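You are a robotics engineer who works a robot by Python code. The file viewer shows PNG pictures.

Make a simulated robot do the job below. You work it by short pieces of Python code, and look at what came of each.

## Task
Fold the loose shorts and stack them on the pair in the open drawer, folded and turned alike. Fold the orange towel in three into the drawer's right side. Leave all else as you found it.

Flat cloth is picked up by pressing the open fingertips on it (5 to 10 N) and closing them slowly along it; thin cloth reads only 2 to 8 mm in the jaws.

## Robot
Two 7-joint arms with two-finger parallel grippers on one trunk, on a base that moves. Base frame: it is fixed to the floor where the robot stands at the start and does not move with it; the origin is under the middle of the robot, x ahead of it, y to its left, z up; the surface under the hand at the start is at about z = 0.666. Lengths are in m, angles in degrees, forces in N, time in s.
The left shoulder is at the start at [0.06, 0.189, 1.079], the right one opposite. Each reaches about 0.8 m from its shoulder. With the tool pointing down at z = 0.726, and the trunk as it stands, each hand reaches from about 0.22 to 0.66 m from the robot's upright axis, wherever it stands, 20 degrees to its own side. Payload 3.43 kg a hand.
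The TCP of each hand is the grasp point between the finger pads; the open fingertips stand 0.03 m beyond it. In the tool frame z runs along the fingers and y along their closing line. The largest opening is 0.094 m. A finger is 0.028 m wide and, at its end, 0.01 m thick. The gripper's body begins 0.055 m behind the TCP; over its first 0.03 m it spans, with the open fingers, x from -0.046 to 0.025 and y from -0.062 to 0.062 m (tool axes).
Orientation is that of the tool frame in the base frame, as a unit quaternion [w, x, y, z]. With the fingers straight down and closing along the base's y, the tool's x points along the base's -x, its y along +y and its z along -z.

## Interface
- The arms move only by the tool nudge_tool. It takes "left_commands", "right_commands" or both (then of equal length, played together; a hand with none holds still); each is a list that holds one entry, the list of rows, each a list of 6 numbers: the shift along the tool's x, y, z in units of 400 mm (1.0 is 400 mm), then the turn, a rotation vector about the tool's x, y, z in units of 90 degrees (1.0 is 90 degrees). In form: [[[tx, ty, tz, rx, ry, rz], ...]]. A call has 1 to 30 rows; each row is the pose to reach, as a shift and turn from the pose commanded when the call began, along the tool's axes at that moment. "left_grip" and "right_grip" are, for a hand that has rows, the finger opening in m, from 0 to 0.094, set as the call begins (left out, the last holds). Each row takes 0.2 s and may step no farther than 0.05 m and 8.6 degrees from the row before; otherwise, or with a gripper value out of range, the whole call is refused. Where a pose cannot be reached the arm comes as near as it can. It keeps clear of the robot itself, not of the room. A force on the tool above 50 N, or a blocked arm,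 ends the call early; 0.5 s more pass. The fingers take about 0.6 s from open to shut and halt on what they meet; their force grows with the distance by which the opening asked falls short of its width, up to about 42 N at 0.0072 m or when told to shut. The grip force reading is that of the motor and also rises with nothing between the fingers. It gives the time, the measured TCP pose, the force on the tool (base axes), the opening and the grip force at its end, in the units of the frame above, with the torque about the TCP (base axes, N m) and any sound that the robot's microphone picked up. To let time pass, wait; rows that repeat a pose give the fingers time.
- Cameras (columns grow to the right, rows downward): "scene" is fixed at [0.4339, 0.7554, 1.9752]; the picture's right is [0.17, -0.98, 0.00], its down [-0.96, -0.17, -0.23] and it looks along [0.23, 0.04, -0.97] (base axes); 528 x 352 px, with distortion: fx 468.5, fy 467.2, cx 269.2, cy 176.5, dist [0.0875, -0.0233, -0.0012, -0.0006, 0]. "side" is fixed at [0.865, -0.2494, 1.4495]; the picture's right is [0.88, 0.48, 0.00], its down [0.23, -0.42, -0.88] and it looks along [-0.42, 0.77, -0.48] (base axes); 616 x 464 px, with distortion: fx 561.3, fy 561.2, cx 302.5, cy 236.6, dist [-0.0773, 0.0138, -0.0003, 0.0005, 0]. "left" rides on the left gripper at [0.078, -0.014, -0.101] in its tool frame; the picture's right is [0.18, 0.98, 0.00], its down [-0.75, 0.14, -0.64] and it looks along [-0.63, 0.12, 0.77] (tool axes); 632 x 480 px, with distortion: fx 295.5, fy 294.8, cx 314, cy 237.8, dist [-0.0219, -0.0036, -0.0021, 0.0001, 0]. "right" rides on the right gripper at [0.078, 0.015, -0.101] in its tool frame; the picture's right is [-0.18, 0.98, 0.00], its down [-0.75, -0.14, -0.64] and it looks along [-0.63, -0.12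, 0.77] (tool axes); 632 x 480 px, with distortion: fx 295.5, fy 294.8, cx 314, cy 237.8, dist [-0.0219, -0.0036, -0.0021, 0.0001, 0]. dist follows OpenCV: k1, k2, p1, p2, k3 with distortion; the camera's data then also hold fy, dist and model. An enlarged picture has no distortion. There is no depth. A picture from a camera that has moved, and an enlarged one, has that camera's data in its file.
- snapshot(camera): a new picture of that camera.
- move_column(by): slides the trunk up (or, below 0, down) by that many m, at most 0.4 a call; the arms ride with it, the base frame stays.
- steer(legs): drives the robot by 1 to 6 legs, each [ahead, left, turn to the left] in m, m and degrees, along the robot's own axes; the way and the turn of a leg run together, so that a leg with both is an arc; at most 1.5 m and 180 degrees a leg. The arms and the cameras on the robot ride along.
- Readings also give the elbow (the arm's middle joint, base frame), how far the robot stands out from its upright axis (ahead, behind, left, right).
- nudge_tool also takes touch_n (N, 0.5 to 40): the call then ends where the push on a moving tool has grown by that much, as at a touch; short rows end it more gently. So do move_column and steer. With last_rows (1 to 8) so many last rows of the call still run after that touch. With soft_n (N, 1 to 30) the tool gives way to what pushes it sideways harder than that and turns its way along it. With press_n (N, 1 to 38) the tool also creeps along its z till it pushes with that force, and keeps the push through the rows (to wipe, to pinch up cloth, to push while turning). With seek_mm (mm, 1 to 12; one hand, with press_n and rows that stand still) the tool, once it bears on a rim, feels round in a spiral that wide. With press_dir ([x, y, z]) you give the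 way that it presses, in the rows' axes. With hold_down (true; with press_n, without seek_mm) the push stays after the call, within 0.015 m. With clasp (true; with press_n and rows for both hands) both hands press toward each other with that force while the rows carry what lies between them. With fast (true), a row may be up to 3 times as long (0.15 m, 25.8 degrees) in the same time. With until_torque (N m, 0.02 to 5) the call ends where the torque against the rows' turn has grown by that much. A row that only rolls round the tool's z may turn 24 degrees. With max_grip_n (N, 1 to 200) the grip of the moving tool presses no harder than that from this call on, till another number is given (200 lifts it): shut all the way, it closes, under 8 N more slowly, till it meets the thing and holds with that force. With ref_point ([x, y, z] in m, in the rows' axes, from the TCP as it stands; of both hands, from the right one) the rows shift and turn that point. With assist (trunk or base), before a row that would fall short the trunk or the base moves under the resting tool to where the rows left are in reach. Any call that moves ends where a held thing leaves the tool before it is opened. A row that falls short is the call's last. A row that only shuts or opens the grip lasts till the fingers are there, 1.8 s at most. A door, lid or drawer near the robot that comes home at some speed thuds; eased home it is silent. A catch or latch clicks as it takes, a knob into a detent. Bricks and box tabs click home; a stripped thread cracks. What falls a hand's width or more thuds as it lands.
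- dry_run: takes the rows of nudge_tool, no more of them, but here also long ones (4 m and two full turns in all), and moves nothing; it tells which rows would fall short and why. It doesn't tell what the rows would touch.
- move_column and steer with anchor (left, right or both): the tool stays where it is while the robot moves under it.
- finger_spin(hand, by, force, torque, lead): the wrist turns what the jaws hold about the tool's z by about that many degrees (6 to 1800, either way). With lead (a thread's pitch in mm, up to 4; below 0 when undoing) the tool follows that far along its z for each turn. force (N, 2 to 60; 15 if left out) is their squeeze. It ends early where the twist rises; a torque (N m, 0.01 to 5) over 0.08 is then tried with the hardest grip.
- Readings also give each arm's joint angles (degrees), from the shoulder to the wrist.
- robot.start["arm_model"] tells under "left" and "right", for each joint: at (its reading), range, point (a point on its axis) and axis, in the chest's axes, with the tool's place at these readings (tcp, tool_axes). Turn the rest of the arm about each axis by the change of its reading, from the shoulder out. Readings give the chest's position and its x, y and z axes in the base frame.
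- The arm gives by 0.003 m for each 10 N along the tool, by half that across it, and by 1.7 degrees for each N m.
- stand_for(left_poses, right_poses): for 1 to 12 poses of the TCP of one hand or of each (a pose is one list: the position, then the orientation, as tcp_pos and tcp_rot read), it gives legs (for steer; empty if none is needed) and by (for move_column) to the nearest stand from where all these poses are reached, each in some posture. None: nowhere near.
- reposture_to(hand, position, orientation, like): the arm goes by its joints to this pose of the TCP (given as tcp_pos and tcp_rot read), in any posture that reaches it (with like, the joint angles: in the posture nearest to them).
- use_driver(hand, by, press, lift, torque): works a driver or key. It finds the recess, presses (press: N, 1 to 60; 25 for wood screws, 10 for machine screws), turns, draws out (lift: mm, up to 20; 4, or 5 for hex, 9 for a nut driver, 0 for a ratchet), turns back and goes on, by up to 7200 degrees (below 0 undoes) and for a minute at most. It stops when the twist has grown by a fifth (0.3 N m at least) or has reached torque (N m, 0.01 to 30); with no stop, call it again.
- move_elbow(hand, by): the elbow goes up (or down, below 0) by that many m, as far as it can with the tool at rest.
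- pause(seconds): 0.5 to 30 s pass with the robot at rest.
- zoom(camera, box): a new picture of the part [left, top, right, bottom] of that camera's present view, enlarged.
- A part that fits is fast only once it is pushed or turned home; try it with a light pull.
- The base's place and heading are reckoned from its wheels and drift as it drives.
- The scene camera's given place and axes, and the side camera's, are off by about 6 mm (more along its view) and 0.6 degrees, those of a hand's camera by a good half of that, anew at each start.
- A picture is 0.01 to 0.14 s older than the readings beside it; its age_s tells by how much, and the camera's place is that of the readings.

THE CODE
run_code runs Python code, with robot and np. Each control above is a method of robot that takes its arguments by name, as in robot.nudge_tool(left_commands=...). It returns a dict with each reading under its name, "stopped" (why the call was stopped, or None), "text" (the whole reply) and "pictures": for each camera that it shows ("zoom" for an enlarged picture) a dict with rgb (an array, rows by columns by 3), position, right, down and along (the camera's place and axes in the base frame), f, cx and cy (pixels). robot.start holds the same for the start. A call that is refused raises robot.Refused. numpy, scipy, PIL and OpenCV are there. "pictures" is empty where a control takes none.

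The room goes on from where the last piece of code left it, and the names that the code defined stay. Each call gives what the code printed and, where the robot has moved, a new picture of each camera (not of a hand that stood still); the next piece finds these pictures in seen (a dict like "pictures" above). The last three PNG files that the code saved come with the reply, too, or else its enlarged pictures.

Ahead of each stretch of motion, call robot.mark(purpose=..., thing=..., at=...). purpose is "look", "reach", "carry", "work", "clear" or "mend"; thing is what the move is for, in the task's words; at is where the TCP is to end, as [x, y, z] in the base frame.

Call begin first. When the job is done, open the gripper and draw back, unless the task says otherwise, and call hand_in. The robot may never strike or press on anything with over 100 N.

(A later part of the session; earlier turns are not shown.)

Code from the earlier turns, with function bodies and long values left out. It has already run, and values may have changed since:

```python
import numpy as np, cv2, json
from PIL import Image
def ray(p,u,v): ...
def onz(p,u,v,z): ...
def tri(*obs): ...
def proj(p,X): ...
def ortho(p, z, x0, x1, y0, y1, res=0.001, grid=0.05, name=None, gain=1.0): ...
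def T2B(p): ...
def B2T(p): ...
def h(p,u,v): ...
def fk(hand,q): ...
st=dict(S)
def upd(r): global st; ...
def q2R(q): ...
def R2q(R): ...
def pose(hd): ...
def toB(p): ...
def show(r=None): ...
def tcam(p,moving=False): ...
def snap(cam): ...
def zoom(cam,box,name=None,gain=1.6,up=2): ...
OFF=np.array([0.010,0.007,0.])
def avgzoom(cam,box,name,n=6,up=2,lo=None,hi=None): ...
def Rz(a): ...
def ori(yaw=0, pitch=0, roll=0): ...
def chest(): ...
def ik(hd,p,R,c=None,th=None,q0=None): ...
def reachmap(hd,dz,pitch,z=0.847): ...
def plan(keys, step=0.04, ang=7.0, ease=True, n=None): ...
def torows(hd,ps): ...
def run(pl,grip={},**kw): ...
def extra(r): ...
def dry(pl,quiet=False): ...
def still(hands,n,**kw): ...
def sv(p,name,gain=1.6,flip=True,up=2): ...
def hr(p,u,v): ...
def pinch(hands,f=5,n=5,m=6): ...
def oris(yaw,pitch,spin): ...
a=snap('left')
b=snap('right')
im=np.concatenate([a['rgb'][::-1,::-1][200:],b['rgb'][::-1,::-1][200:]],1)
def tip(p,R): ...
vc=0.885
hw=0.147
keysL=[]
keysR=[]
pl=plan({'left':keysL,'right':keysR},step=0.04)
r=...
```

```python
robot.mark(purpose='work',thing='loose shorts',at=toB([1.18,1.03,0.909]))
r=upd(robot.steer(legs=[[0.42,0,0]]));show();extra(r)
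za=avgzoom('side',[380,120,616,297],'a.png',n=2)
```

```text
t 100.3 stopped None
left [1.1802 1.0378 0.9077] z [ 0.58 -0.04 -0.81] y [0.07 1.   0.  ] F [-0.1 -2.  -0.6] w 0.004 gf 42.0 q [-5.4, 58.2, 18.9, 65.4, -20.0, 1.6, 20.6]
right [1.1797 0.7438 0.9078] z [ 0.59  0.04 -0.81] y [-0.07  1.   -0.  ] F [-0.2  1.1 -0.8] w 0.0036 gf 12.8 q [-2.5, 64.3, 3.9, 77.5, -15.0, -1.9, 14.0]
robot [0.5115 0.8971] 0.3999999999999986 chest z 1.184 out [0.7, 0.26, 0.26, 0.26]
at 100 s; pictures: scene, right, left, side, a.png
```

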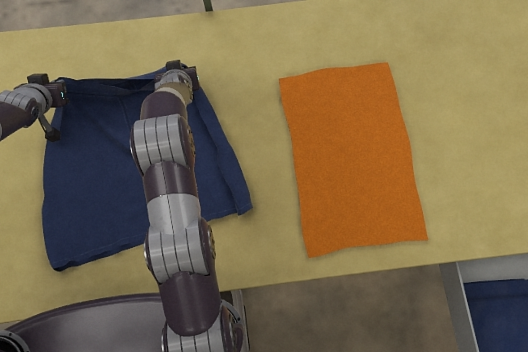

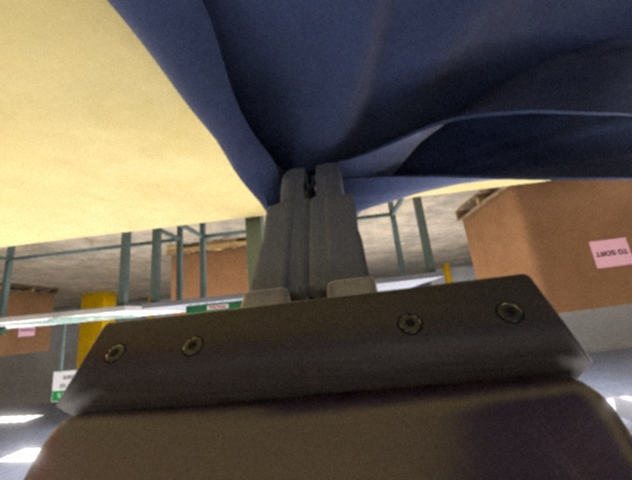

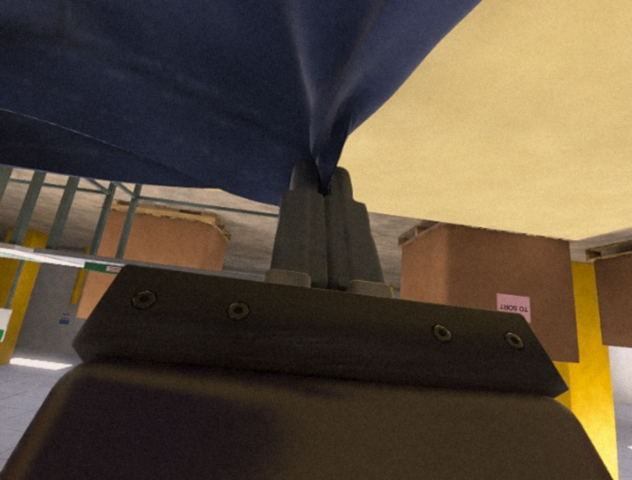

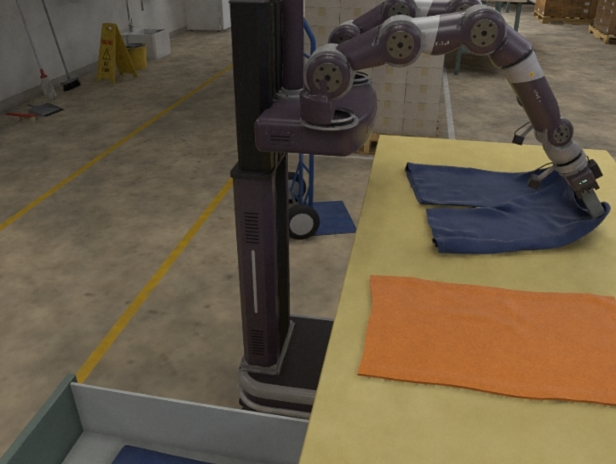

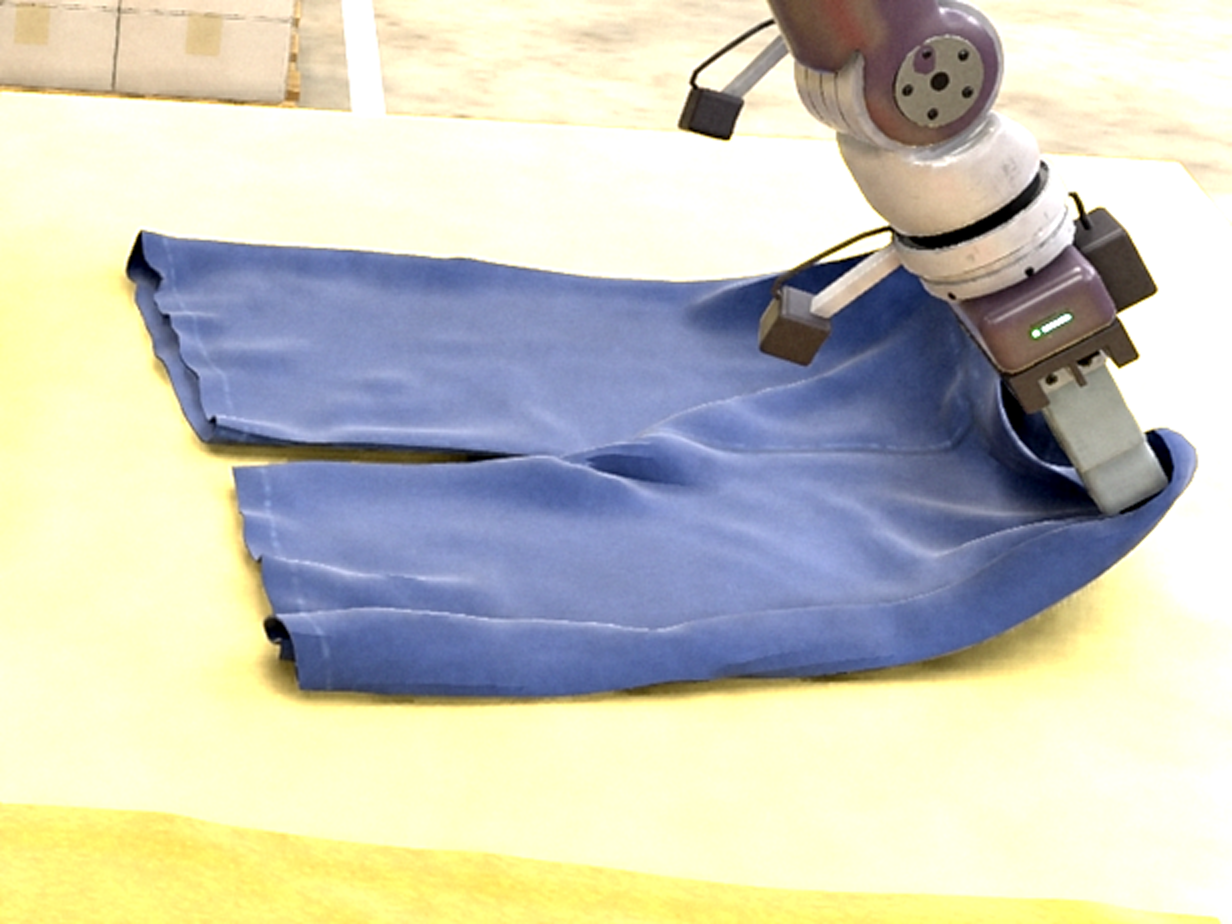

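```python
RL=ori(-4,34);RR=ori(4,46)
pl=plan({'left':[(1,tip([1.215,1.04,0.838],RL),RL)],'right':[(1,tip([1.225,0.742,0.862],RR),RR)]},step=0.02)
if dry(pl):
    robot.mark(purpose='work',thing='loose shorts',at=toB(pl['right'][-1][0]))
    r=run(pl);show();extra(r)
    p,R=pose('right')
    pl=plan({'right':[(0.15,p+[0,-0.003,0.003],R),(0.4,p+[-0.02,-0.012,0.08],ori(4,48)),(1,[0.84,0.72,1.02],ori(20,4))]},step=0.04)
    if dry(pl):
        robot.mark(purpose='clear',thing='loose shorts',at=toB([0.84,0.72,1.02]))
        r=run(pl,{'right':0.04});show();extra(r)
        za=avgzoom('side',[380,120,616,297],'a.png',n=2)
        ortho(snap('scene'),0.822,0.62,1.35,0.45,1.25,res=0.0008,name='b.png',gain=1.6)
```

```text
3 rows: every row is in reach
t 101.4 stopped None
left [1.1972 1.0379 0.8631] z [ 0.56 -0.04 -0.82] y [0.07 1.   0.  ] F [ 0.7 -4.8  0.5] w 0.004 gf 42.0 q [-5.2, 74.0, 5.1, 62.2, -3.8, 4.1, 4.0]
right [1.2022 0.7424 0.8826] z [ 0.72  0.05 -0.69] y [-0.07  1.   -0.  ] F [-0.8  5.  -1.2] w 0.0037 gf 13.1 q [-2.0, 69.1, 8.6, 71.2, -4.9, -15.3, 3.4]
robot [0.5114 0.8972] 0.3999999999999986 chest z 1.1841 out [0.72, 0.26, 0.26, 0.26]
  > left joints allow a turn about the tool's z of: [180.0, -170.0]
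  > right joints allow a turn about the tool's z of: [170.0, -330.0]
20 rows: right hand would fall short: row 17, 18, 19, 20 (row 17: joint 5 at its end (1 is at the shoulder); short by 0.036 m and 4.0 degrees; another posture of the arm reaches the last pose; with assist the robot looks for a place from which the rows are in reach)
at 101 s; pictures: scene, right, left, side
```

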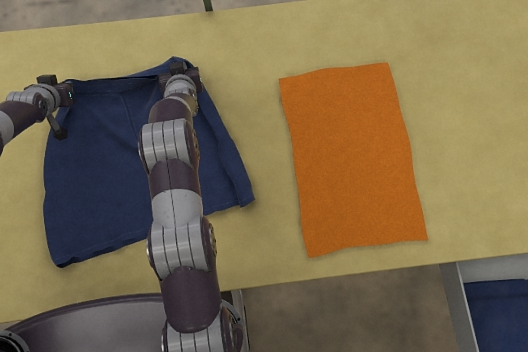

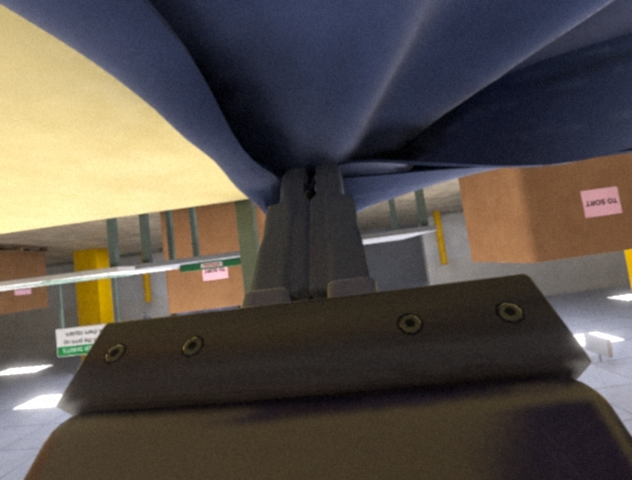

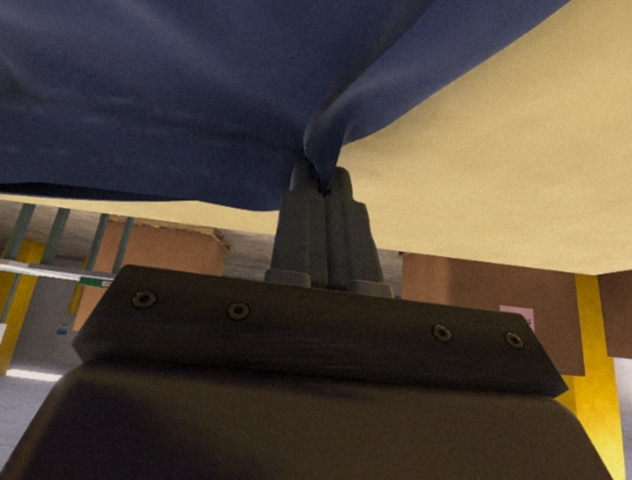

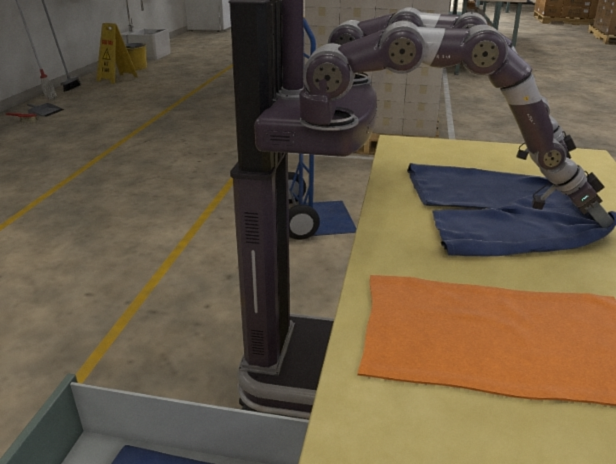

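```python
p,R=pose('right')
for yw,ve in [(3,0.722),(4,0.73),(2,0.72)]:
    pl=plan({'right':[(0.15,p+[0,-0.001,0.003],R),(0.4,p+[-0.02,-0.004,0.08],ori(3,46)),(1,[0.84,ve,1.02],ori(yw,4))]},step=0.04)
    if dry(pl):
        robot.mark(purpose='clear',thing='loose shorts',at=toB([0.84,0.72,1.02]))
        r=run(pl,{'right':0.04});show();extra(r)
        za=avgzoom('side',[380,120,616,297],'a.png',n=2)
        ortho(snap('scene'),0.822,0.62,1.35,0.45,1.25,res=0.0008,name='b.png',gain=1.6)
        break
```

```text
20 rows: every row is in reach
t 106.7 stopped None
left [1.1969 1.0403 0.8637] z [ 0.56 -0.04 -0.82] y [0.07 1.   0.  ] F [ 0.2 -0.4 -0.1] w 0.004 gf 41.6 q [-5.0, 74.2, 5.2, 61.5, -4.8, 4.6, 4.8]
right [0.8404 0.7222 1.0216] z [ 0.07  0.   -1.  ] y [-0.05  1.   -0.  ] F [-0.1  0.1 -0.1] w 0.0397 gf 0.1 q [-2.0, 9.1, 16.8, 133.9, 0.0, 15.8, -0.1]
robot [0.5114 0.8972] 0.3999999999999986 chest z 1.1838 out [0.72, 0.26, 0.26, 0.26]
  > right joints allow a turn about the tool's z of: [170.0, -170.0]
at 107 s; pictures: scene, right, side, a.png, b.png
```

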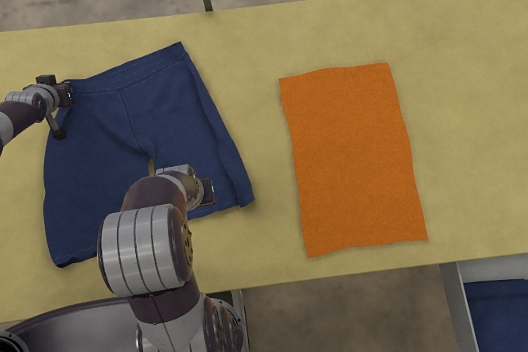

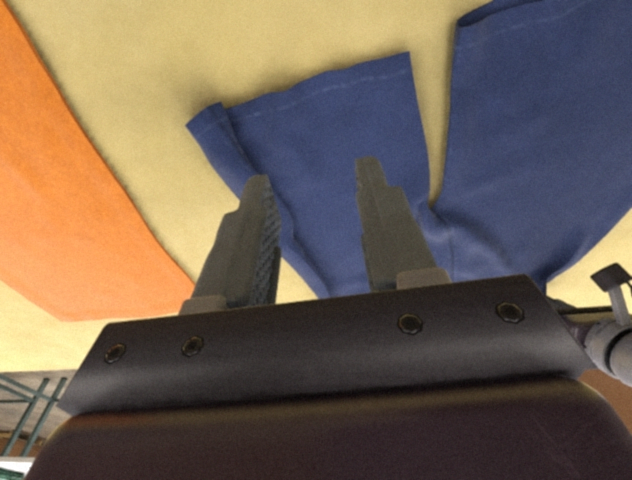

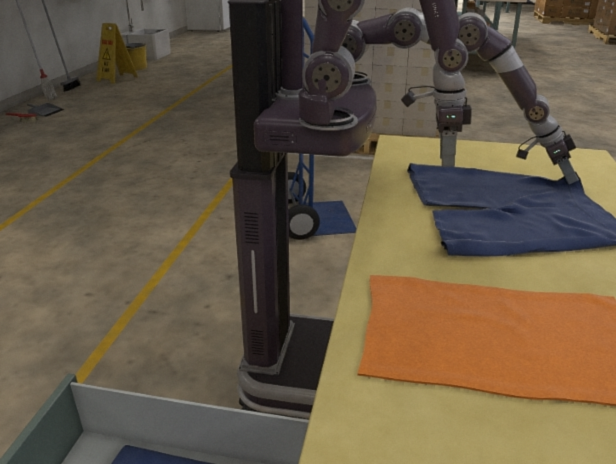

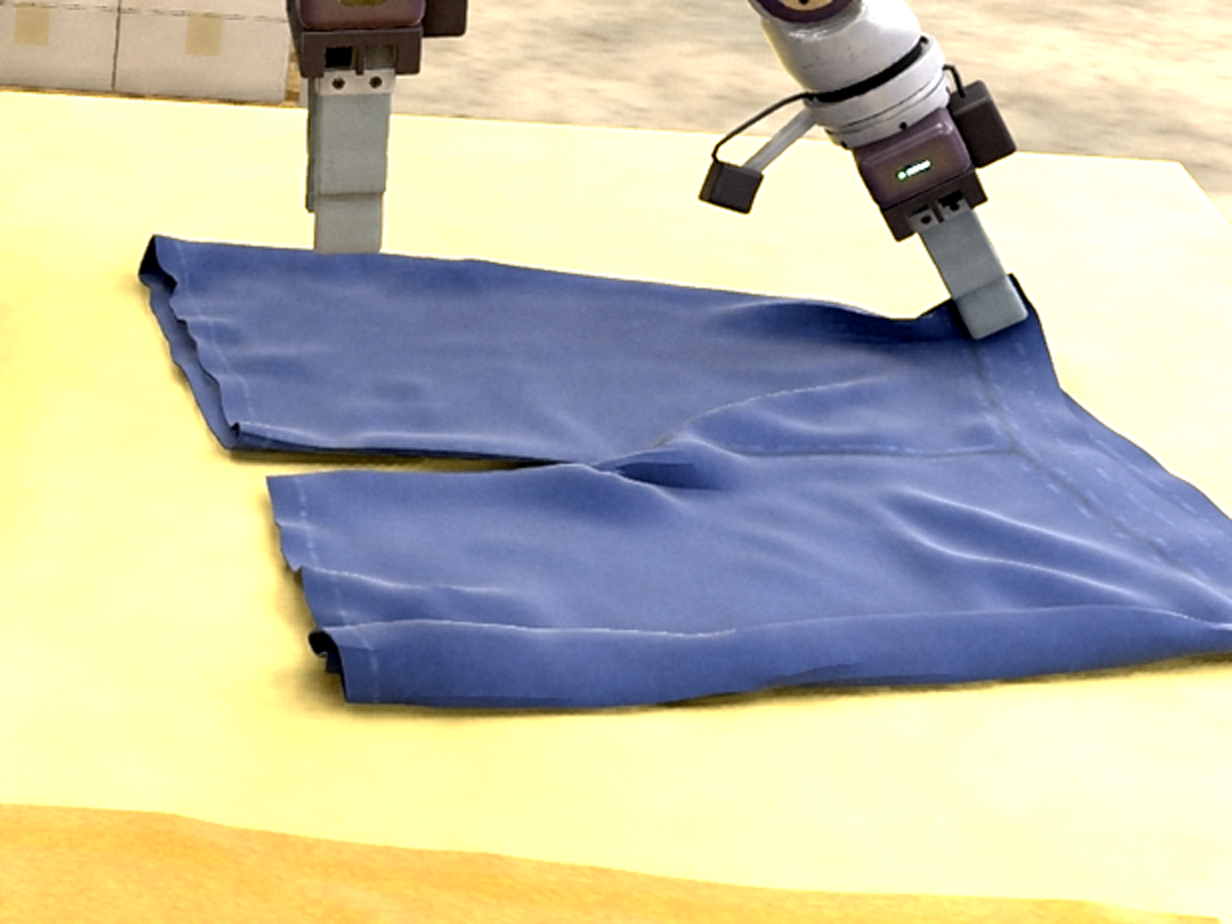

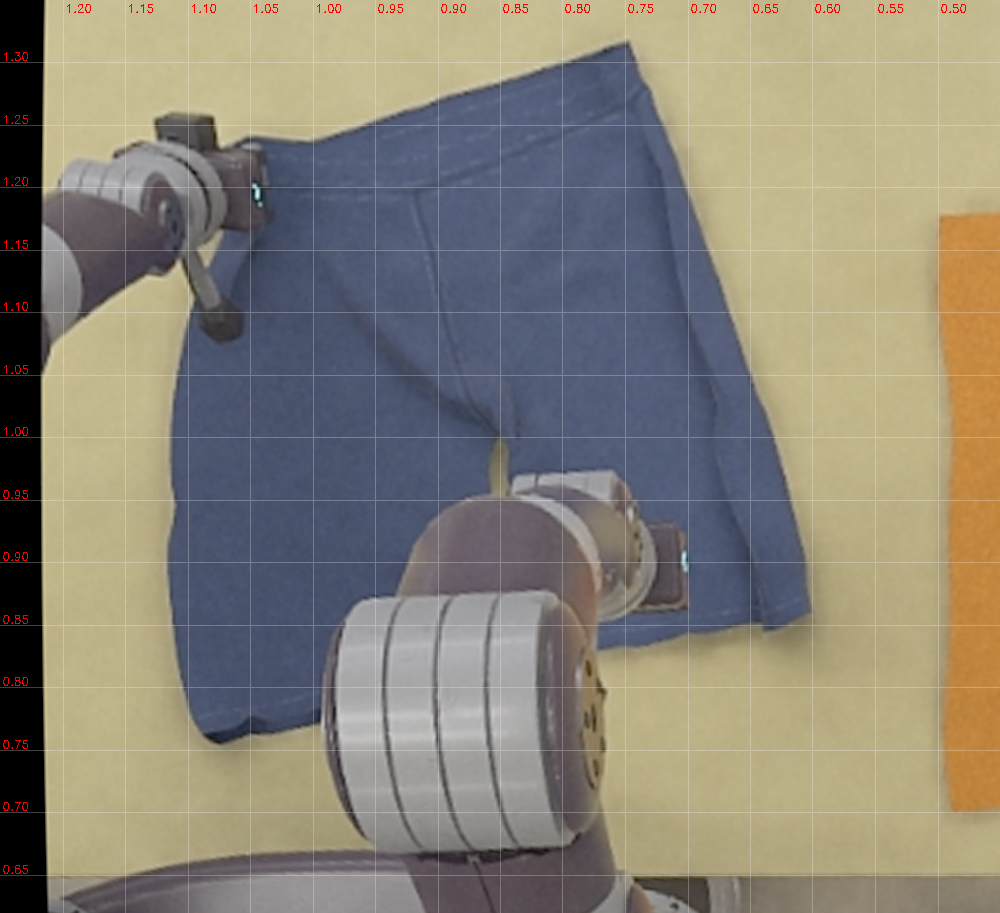

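```python
zr=avgzoom('right',[165,80,285,170],'a.png',n=3);Image.open('a.png').rotate(180).save('a.png')
zs_=avgzoom('side',[420,222,480,267],'b.png',n=3)
zc=avgzoom('scene',[150,30,270,220],'c.png',n=3)
```

```text
at 107 s; pictures: a.png, b.png, c.png
```

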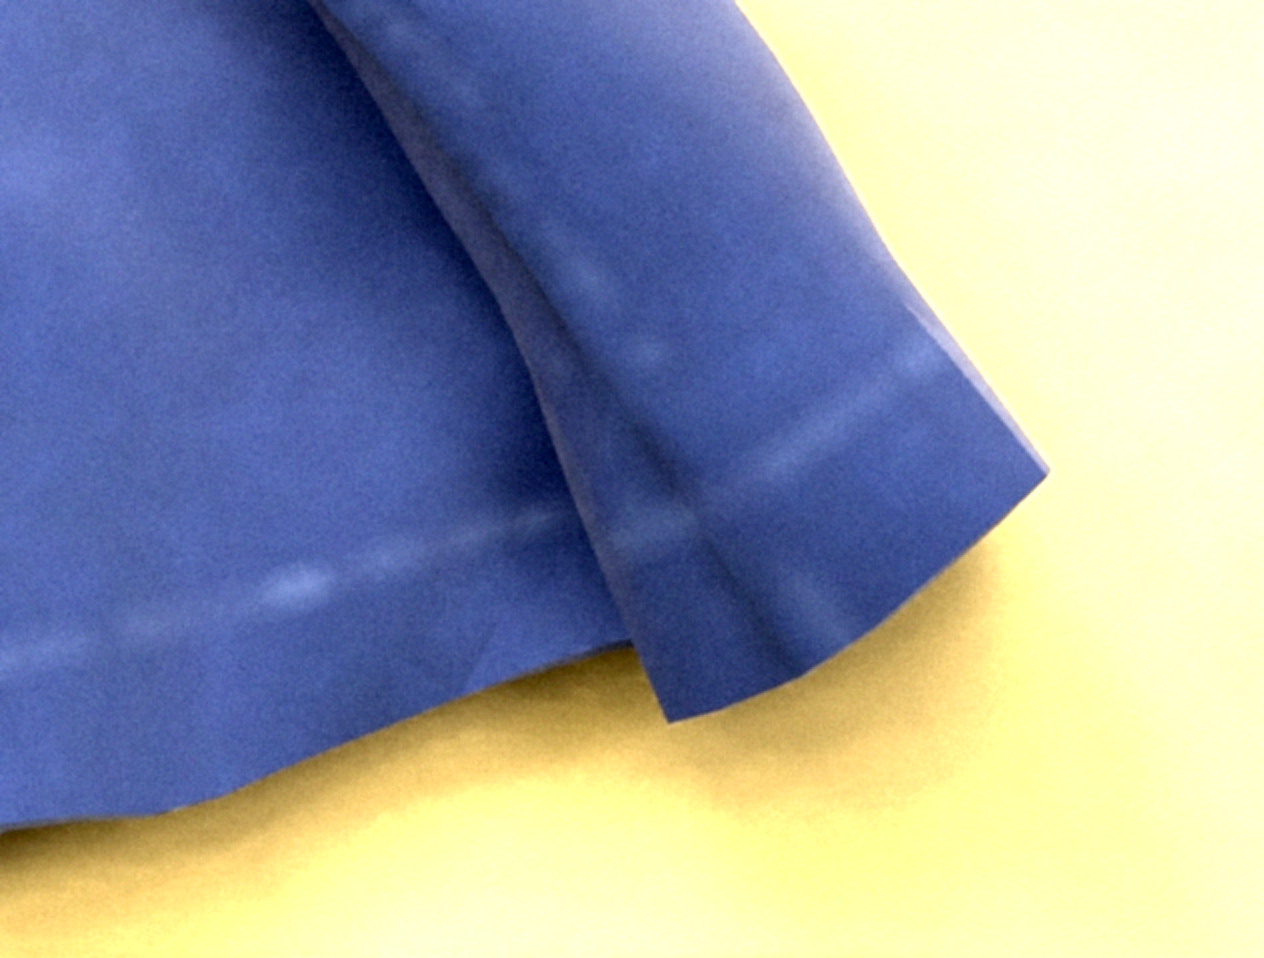

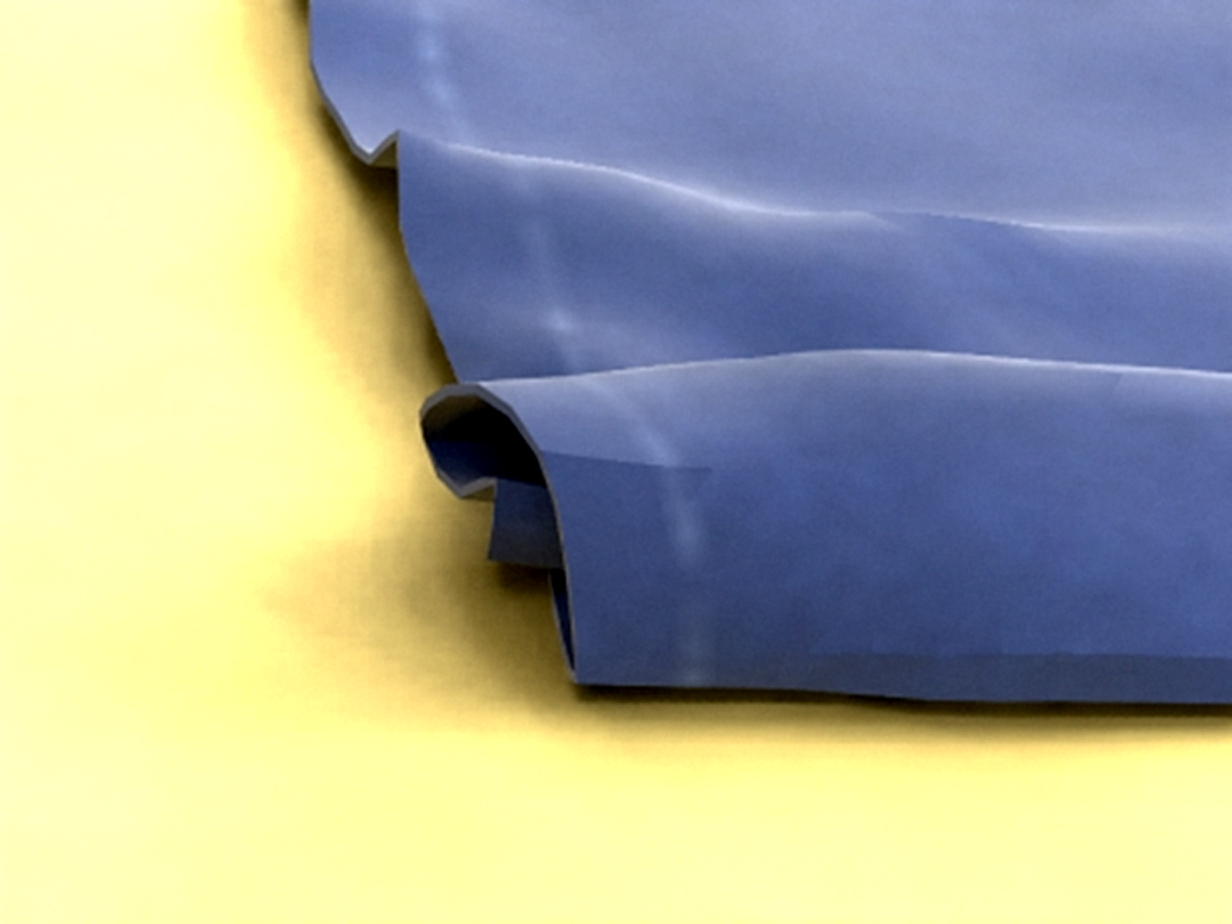

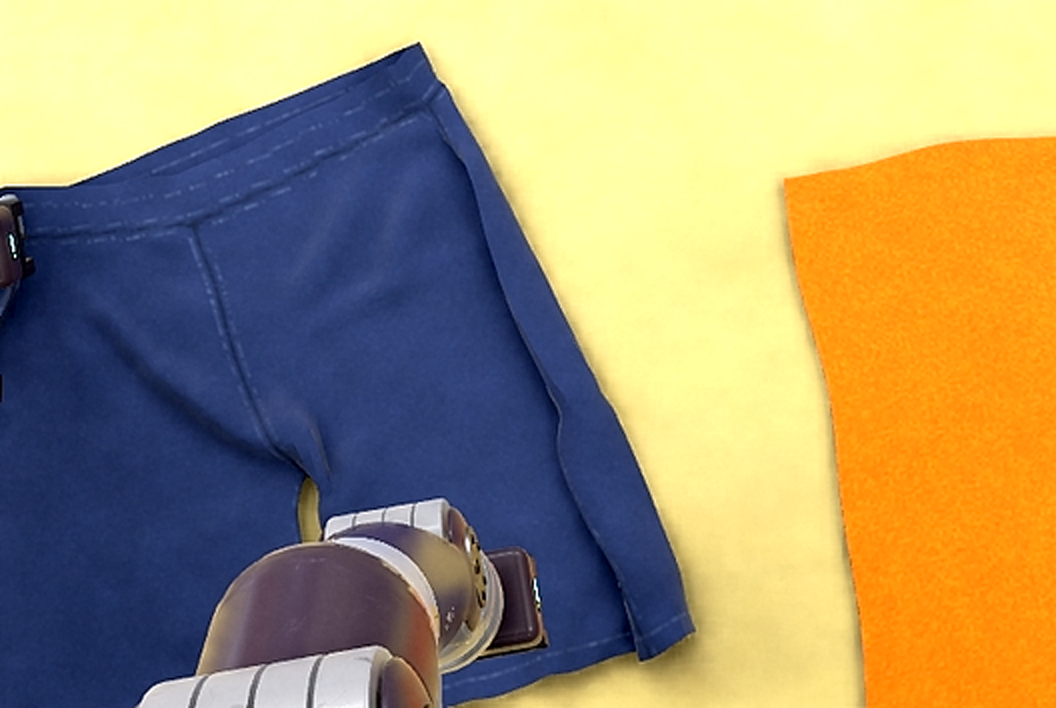

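```python
R=ori(15,0)
pl=plan({'right':[(0.3,[0.915,0.722,0.90],ori(12,0)),(0.42,[0.935,0.712,0.857],R),(0.85,[0.968,0.605,0.857],R),(1,[0.975,0.585,0.885],R)]},step=0.028)
if dry(pl):
    robot.mark(purpose='work',thing='loose shorts',at=toB([0.975,0.585,0.885]))
    r=run(pl);show();extra(r)
    za=avgzoom('side',[380,120,616,297],'a.png',n=2)
    ortho(snap('scene'),0.822,0.62,1.35,0.45,1.25,res=0.0008,name='b.png',gain=1.6)
```

```text
21 rows: every row is in reach
t 111.7 stopped None
left [1.1971 1.04   0.8636] z [ 0.56 -0.04 -0.83] y [0.07 1.   0.01] F [-0.1 -0.4 -0.3] w 0.004 gf 41.7 q [-5.0, 74.0, 5.3, 61.8, -4.9, 4.4, 4.9]
right [0.9741 0.5844 0.8841] z [-0.01  0.   -1.  ] y [-0.26  0.97  0.  ] F [ 0.2 -0.3  0. ] w 0.0397 gf 0.0 q [17.9, 49.4, 15.3, 91.4, 0.0, 24.1, -32.4]
robot [0.5114 0.8972] 0.3999999999999986 chest z 1.184 out [0.72, 0.26, 0.26, 0.37]
  > right joints allow a turn about the tool's z of: [200.0, -140.0]
at 112 s; pictures: scene, right, side, a.png, b.png
```

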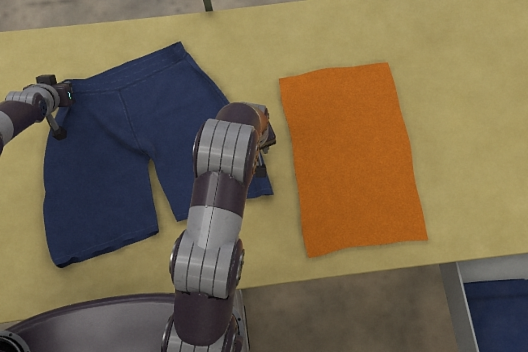

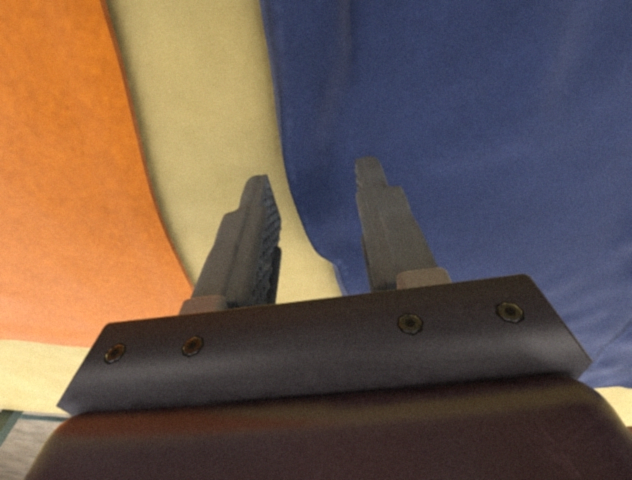

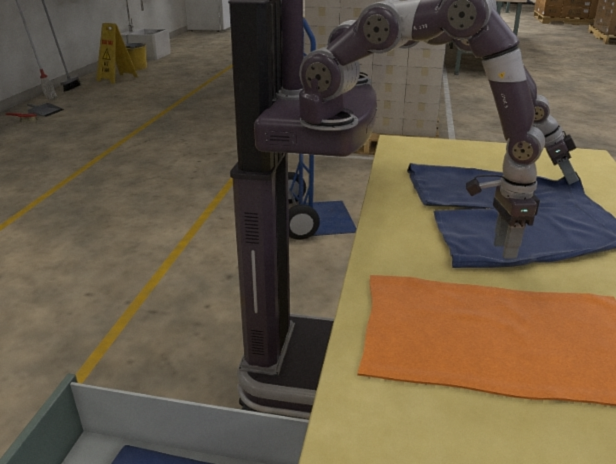

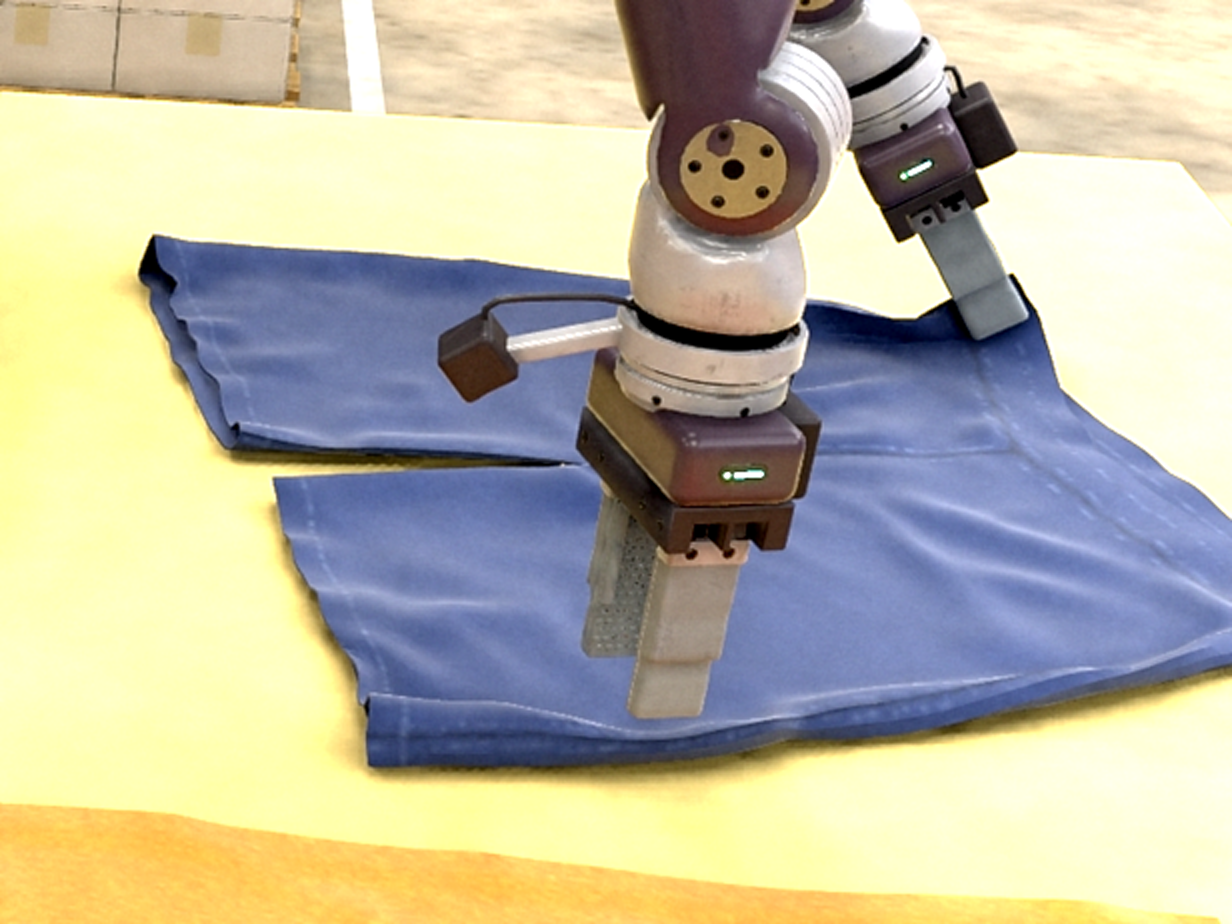

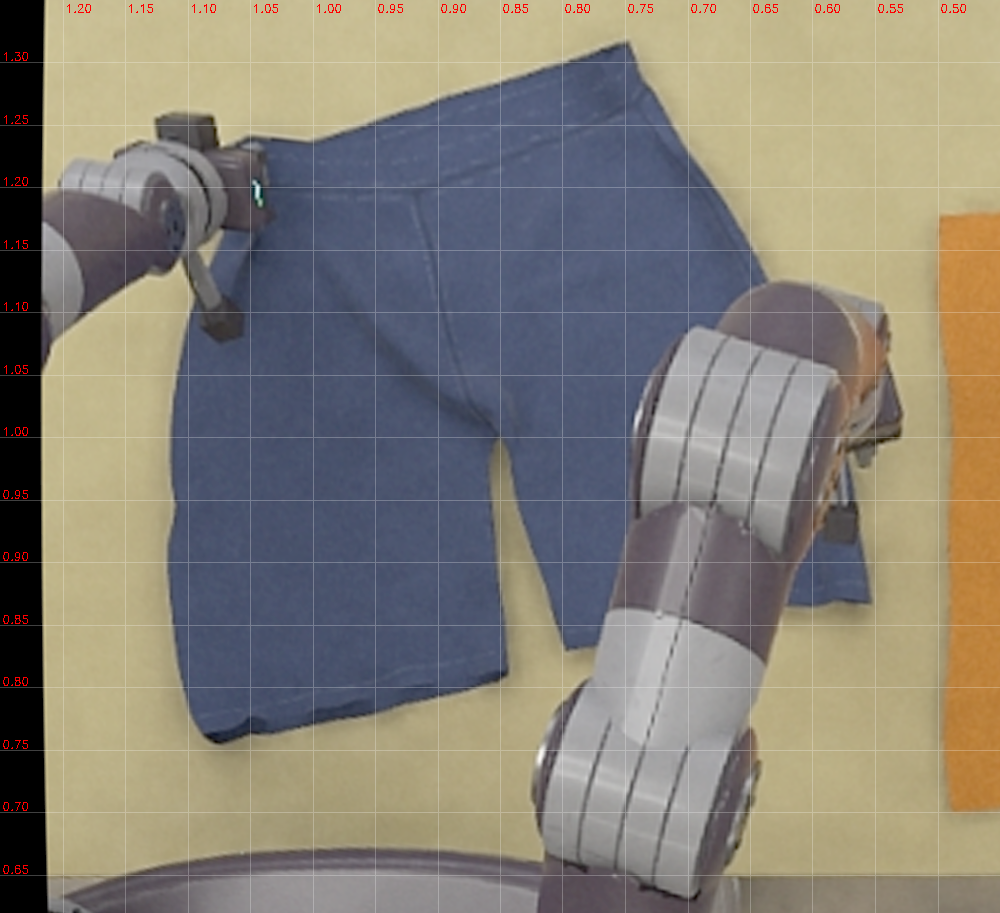

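```python
sd=snap('side')
for uv in [(276,200),(277,360),(287,160),(258,360)]:
    o,r_=ray(sd,*uv);print(uv,[ (o+r_*(v-o[1])/r_[1]).round(3) for v in (0.80,0.85)])
for uv in [(372,140),(345,157),(257,148)]:
    o,r_=ray(sd,*uv);print('chest',uv,[ (o+r_*(v-o[1])/r_[1]).round(3) for v in (0.64,0.897)])
A=np.array([0.8125,0.8215,0]);aa=np.radians(11.7)
e=np.array([np.cos(aa),np.sin(aa),0]);n=np.array([-np.sin(aa),np.cos(aa),0])
def F(al,lat,z): return A+al*e+lat*n+[0,0,z]
zc=avgzoom('scene',[25,180,125,280],'a.png',n=2)
for uv in [(52,262),(45,230),(43,200)]: 
    q=onz(snap('scene'),*uv,0.828);print(q,(q-A)@e,(q-A)@n)
for yw in [12,102]:
    g=F(0.06,0.262,0.852)
    pl=plan({'right':[(0.25,[0.93,0.68,0.94],ori(15+(yw-15)*.25)),(0.85,g+[0,-0.02,0.06],ori(yw)),(1,g,ori(yw))]})
    dry(pl)
```

```text
(276, 200) [array([0.423, 0.8  , 0.823]), array([0.41 , 0.85 , 0.799])]
(277, 360) [array([0.413, 0.8  , 0.274]), array([0.4  , 0.85 , 0.229])]
(287, 160) [array([0.454, 0.8  , 0.937]), array([0.443, 0.85 , 0.917])]
(258, 360) [array([0.351, 0.8  , 0.264]), array([0.336, 0.85 , 0.218])]
chest (372, 140) [array([0.675, 0.64 , 1.059]), array([0.657, 0.897, 0.971])]
chest (345, 157) [array([0.619, 0.64 , 1.017]), array([0.589, 0.897, 0.919])]
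chest (257, 148) [array([0.423, 0.64 , 1.024]), array([0.349, 0.897, 0.927])]
[0.7701 1.0937 0.828 ] 0.013693415310405825 0.2751382846104383
[0.8487 1.1089 0.828 ] 0.09376037545252791 0.27410463610552444
[0.9233 1.1126 0.828 ] 0.1675681115008181 0.26259798795487144
27 rows: right hand would fall short: row 20, 21, 22, 23, 24, 25, 26, 27 (row 20: the arm would meet the other arm; short by 0.01 m and 0.0 degrees; the last pose is in reach with the trunk moved by 0.1 m; with assist the robot looks for a place from which the rows are in reach)
27 rows: right hand would fall short: row 20, 21, 22, 23, 24, 25, 26, 27 (row 20: the arm would meet the other arm; short by 0.01 m and 2.0 degrees; the last pose is in reach with the trunk moved by 0.1 m; with assist the robot looks for a place from which the rows are in reach)
at 112 s; pictures: scene, side, a.png
```

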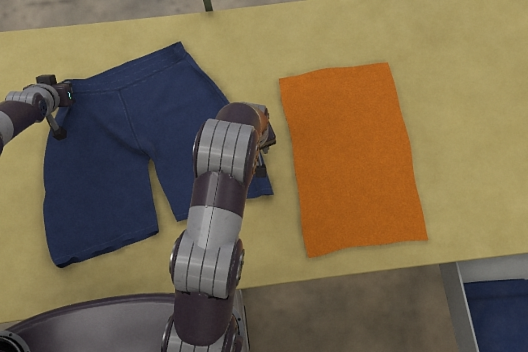

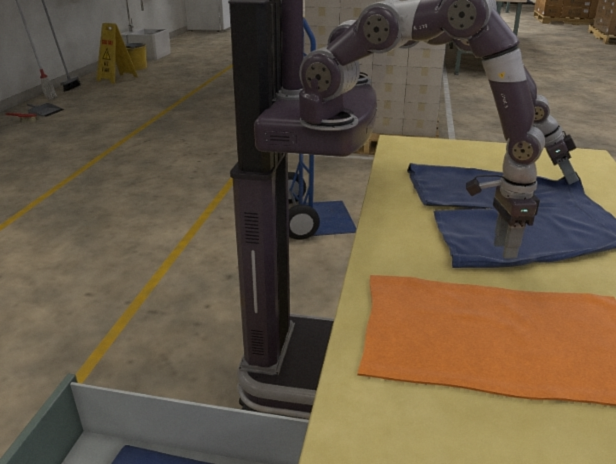

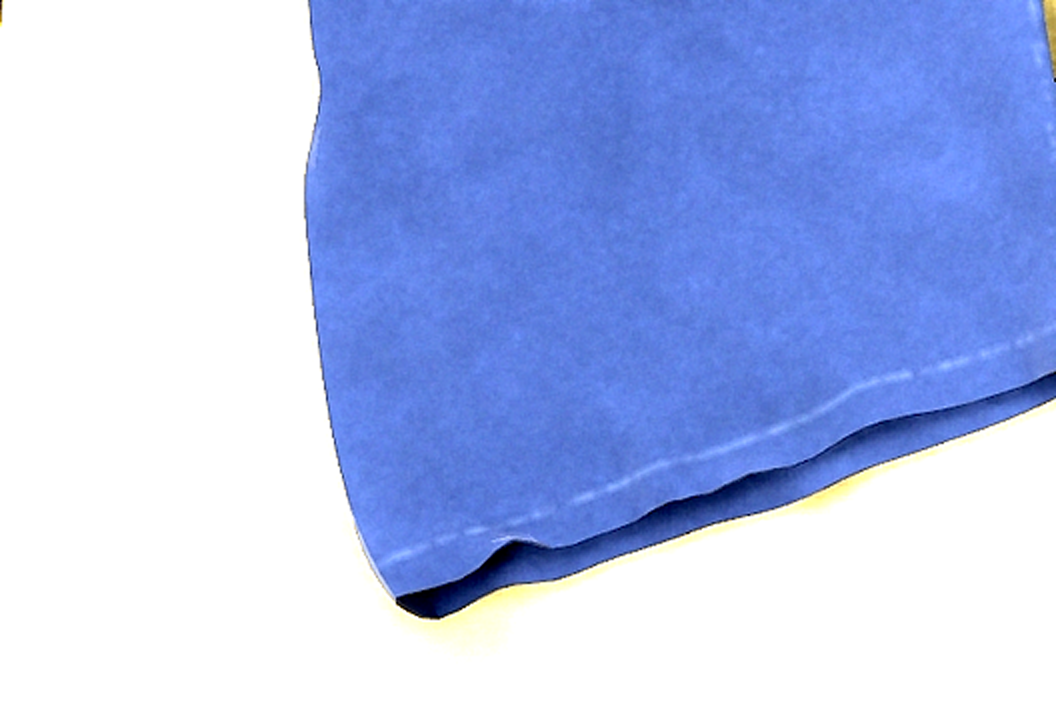

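```python
def armpts(hd,q,c,th):
    a,B,pts=fk(hd,q);P=np.vstack([pts[1:],a]);return P@Rz(th).T+c
def segd(P,Q):
    s=np.linspace(0,1,8)[:,None]
    X=np.vstack([P[i]+(P[i+1]-P[i])*s for i in range(len(P)-1)]);Y=np.vstack([Q[i]+(Q[i+1]-Q[i])*s for i in range(len(Q)-1)])
    return np.linalg.norm(X[:,None]-Y[None],axis=2).min()
def both(pL,RL,pR,RR,c,th):
    c=np.array(c)
    qL,eL,aL=ik('left',pL,RL,c,th);qR,eR,aR=ik('right',pR,RR,c,th)
    return round(eL,1),round(eR,1),round(segd(armpts('left',qL,c,th),armpts('right',qR,c,th)),3),qL.round(),qR.round()
pL,RL=pose('left');c0,th0=chest()
print('row19/20',[both(pL,RL,*pl['right'][i],c0,th0)[:3] for i in (18,19)])
for c,th in [((0.53,1.02),0),((0.53,1.07),0),((0.54,1.11),0),((0.52,1.07),-12),((0.52,1.12),-15),((0.52,1.16),-25),((0.50,1.10),-20)]:
    print(c,th,both(pL,RL,F(0.06,0.255,0.852),ori(12),[*c,1.184],th))
    print('   lifted',both(F(0.43,0.09,0.94),ori(-4,40),F(0.06,0.16,0.98),ori(12),[*c,1.184],th)[:3])
```

```text
row19/20 [(np.float64(0.0), np.float64(0.0), np.float64(0.069)), (np.float64(0.0), np.float64(0.0), np.float64(0.058))]
(0.53, 1.02) 0 (np.float64(0.0), np.float64(0.0), np.float64(0.066), array([-18.,  67.,  28.,  40., -34.,  14.,  45.]), array([-48.,  45.,  24., 103.,  -0.,   8.,  36.]))
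   lifted (np.float64(0.0), np.float64(0.0), np.float64(0.115))
(0.53, 1.07) 0 (np.float64(0.0), np.float64(0.0), np.float64(0.074), array([-23.,  75.,  17.,  40., -36.,  19.,  50.]), array([-41.,  41.,  30., 108.,  -0.,   2.,  30.]))
   lifted (np.float64(0.0), np.float64(0.0), np.float64(0.128))
(0.54, 1.11) 0 (np.float64(0.0), np.float64(0.0), np.float64(0.08), array([-27.,  79.,  12.,  39., -37.,  22.,  54.]), array([-37.,  39.,  31., 114.,   0.,  -4.,  24.]))
   lifted (np.float64(0.0), np.float64(0.0), np.float64(0.14))
(0.52, 1.07) -12 (np.float64(0.0), np.float64(0.0), np.float64(0.09), array([-11.,  61.,  39.,  35., -42.,  16.,  56.]), array([-49.,  46.,  23., 102.,  -0.,   9.,  25.]))
   lifted (np.float64(0.0), np.float64(0.0), np.float64(0.134))
(0.52, 1.12) -15 (np.float64(0.0), np.float64(0.0), np.float64(0.103), array([-13.,  65.,  35.,  34., -43.,  20.,  61.]), array([-44.,  44.,  25., 105.,  -0.,   6.,  17.]))
   lifted (np.float64(0.0), np.float64(0.0), np.float64(0.145))
(0.52, 1.16) -25 (np.float64(0.0), np.float64(0.0), np.float64(0.122), array([ -6.,  60.,  41.,  35., -49.,  20.,  70.]), array([-45.,  46.,  23., 102.,  -0.,   8.,   8.]))
   lifted (np.float64(0.0), np.float64(0.0), np.float64(0.158))
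(0.5, 1.1) -20 (np.float64(0.0), np.float64(0.0), np.float64(0.105), array([ -4.,  62.,  38.,  35., -42.,  17.,  58.]), array([-49.,  49.,  21.,  97.,  -0.,  13.,  17.]))
   lifted (np.float64(0.0), np.float64(0.0), np.float64(0.136))
at 112 s; pictures: none, as the robot has not moved
```

```python
def leg_to(u,v,th):
    x,y,h0=st['robot x, y, heading'];p=B2T([x,y,0])+OFF;h0-=17.3
    d=np.array([u,v,0])-[p[0],p[1],0];dt=th-h0
    a=Rz(-(h0+dt/2))@d/np.sinc(np.radians(dt/2)/np.pi)
    return [float(a[0]),float(a[1]),float(dt)]
gH=F(0.055,0.255,0.85)
pl=plan({'right':[(0.35,[0.95,0.63,0.93],ori(18)),(1,[0.87,0.80,0.95],ori(25))]},step=0.04)
if dry(pl):
    robot.mark(purpose='reach',thing='left leg of the loose shorts',at=toB(gH))
    r=run(pl,{'right':0.066})
    r=upd(robot.steer(legs=[leg_to(0.52,1.13,-17)],anchor='left'));show();extra(r)
    pl=plan({'right':[(0.7,gH+[0,-0.015,0.065],ori(9)),(1,gH,ori(9))]},step=0.03)
    dry(pl)
    sv(snap('right'),'a.png')
```

```text
9 rows: every row is in reach
t 119.4 stopped None
left [1.1976 1.0455 0.863 ] z [ 0.56 -0.04 -0.83] y [0.08 1.   0.  ] F [ 0.  -0.9 -0.3] w 0.004 gf 41.8 q [-11.8, 63.6, 34.0, 36.9, -45.2, 19.2, 64.0]
right [0.8325 0.9367 0.9492] z [ 0. -0. -1.] y [-0.13  0.99 -0.  ] F [-0.2 -0.2 -0.3] w 0.0657 gf 0.1 q [-16.7, 25.0, 22.8, 118.0, -0.8, 13.9, -7.0]
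robot [0.5164 1.1348] -16.8 chest z 1.1838 out [0.71, 0.25, 0.27, 0.27]
9 rows: every row is in reach
at 119 s; pictures: scene, right, left, side, a.png
```

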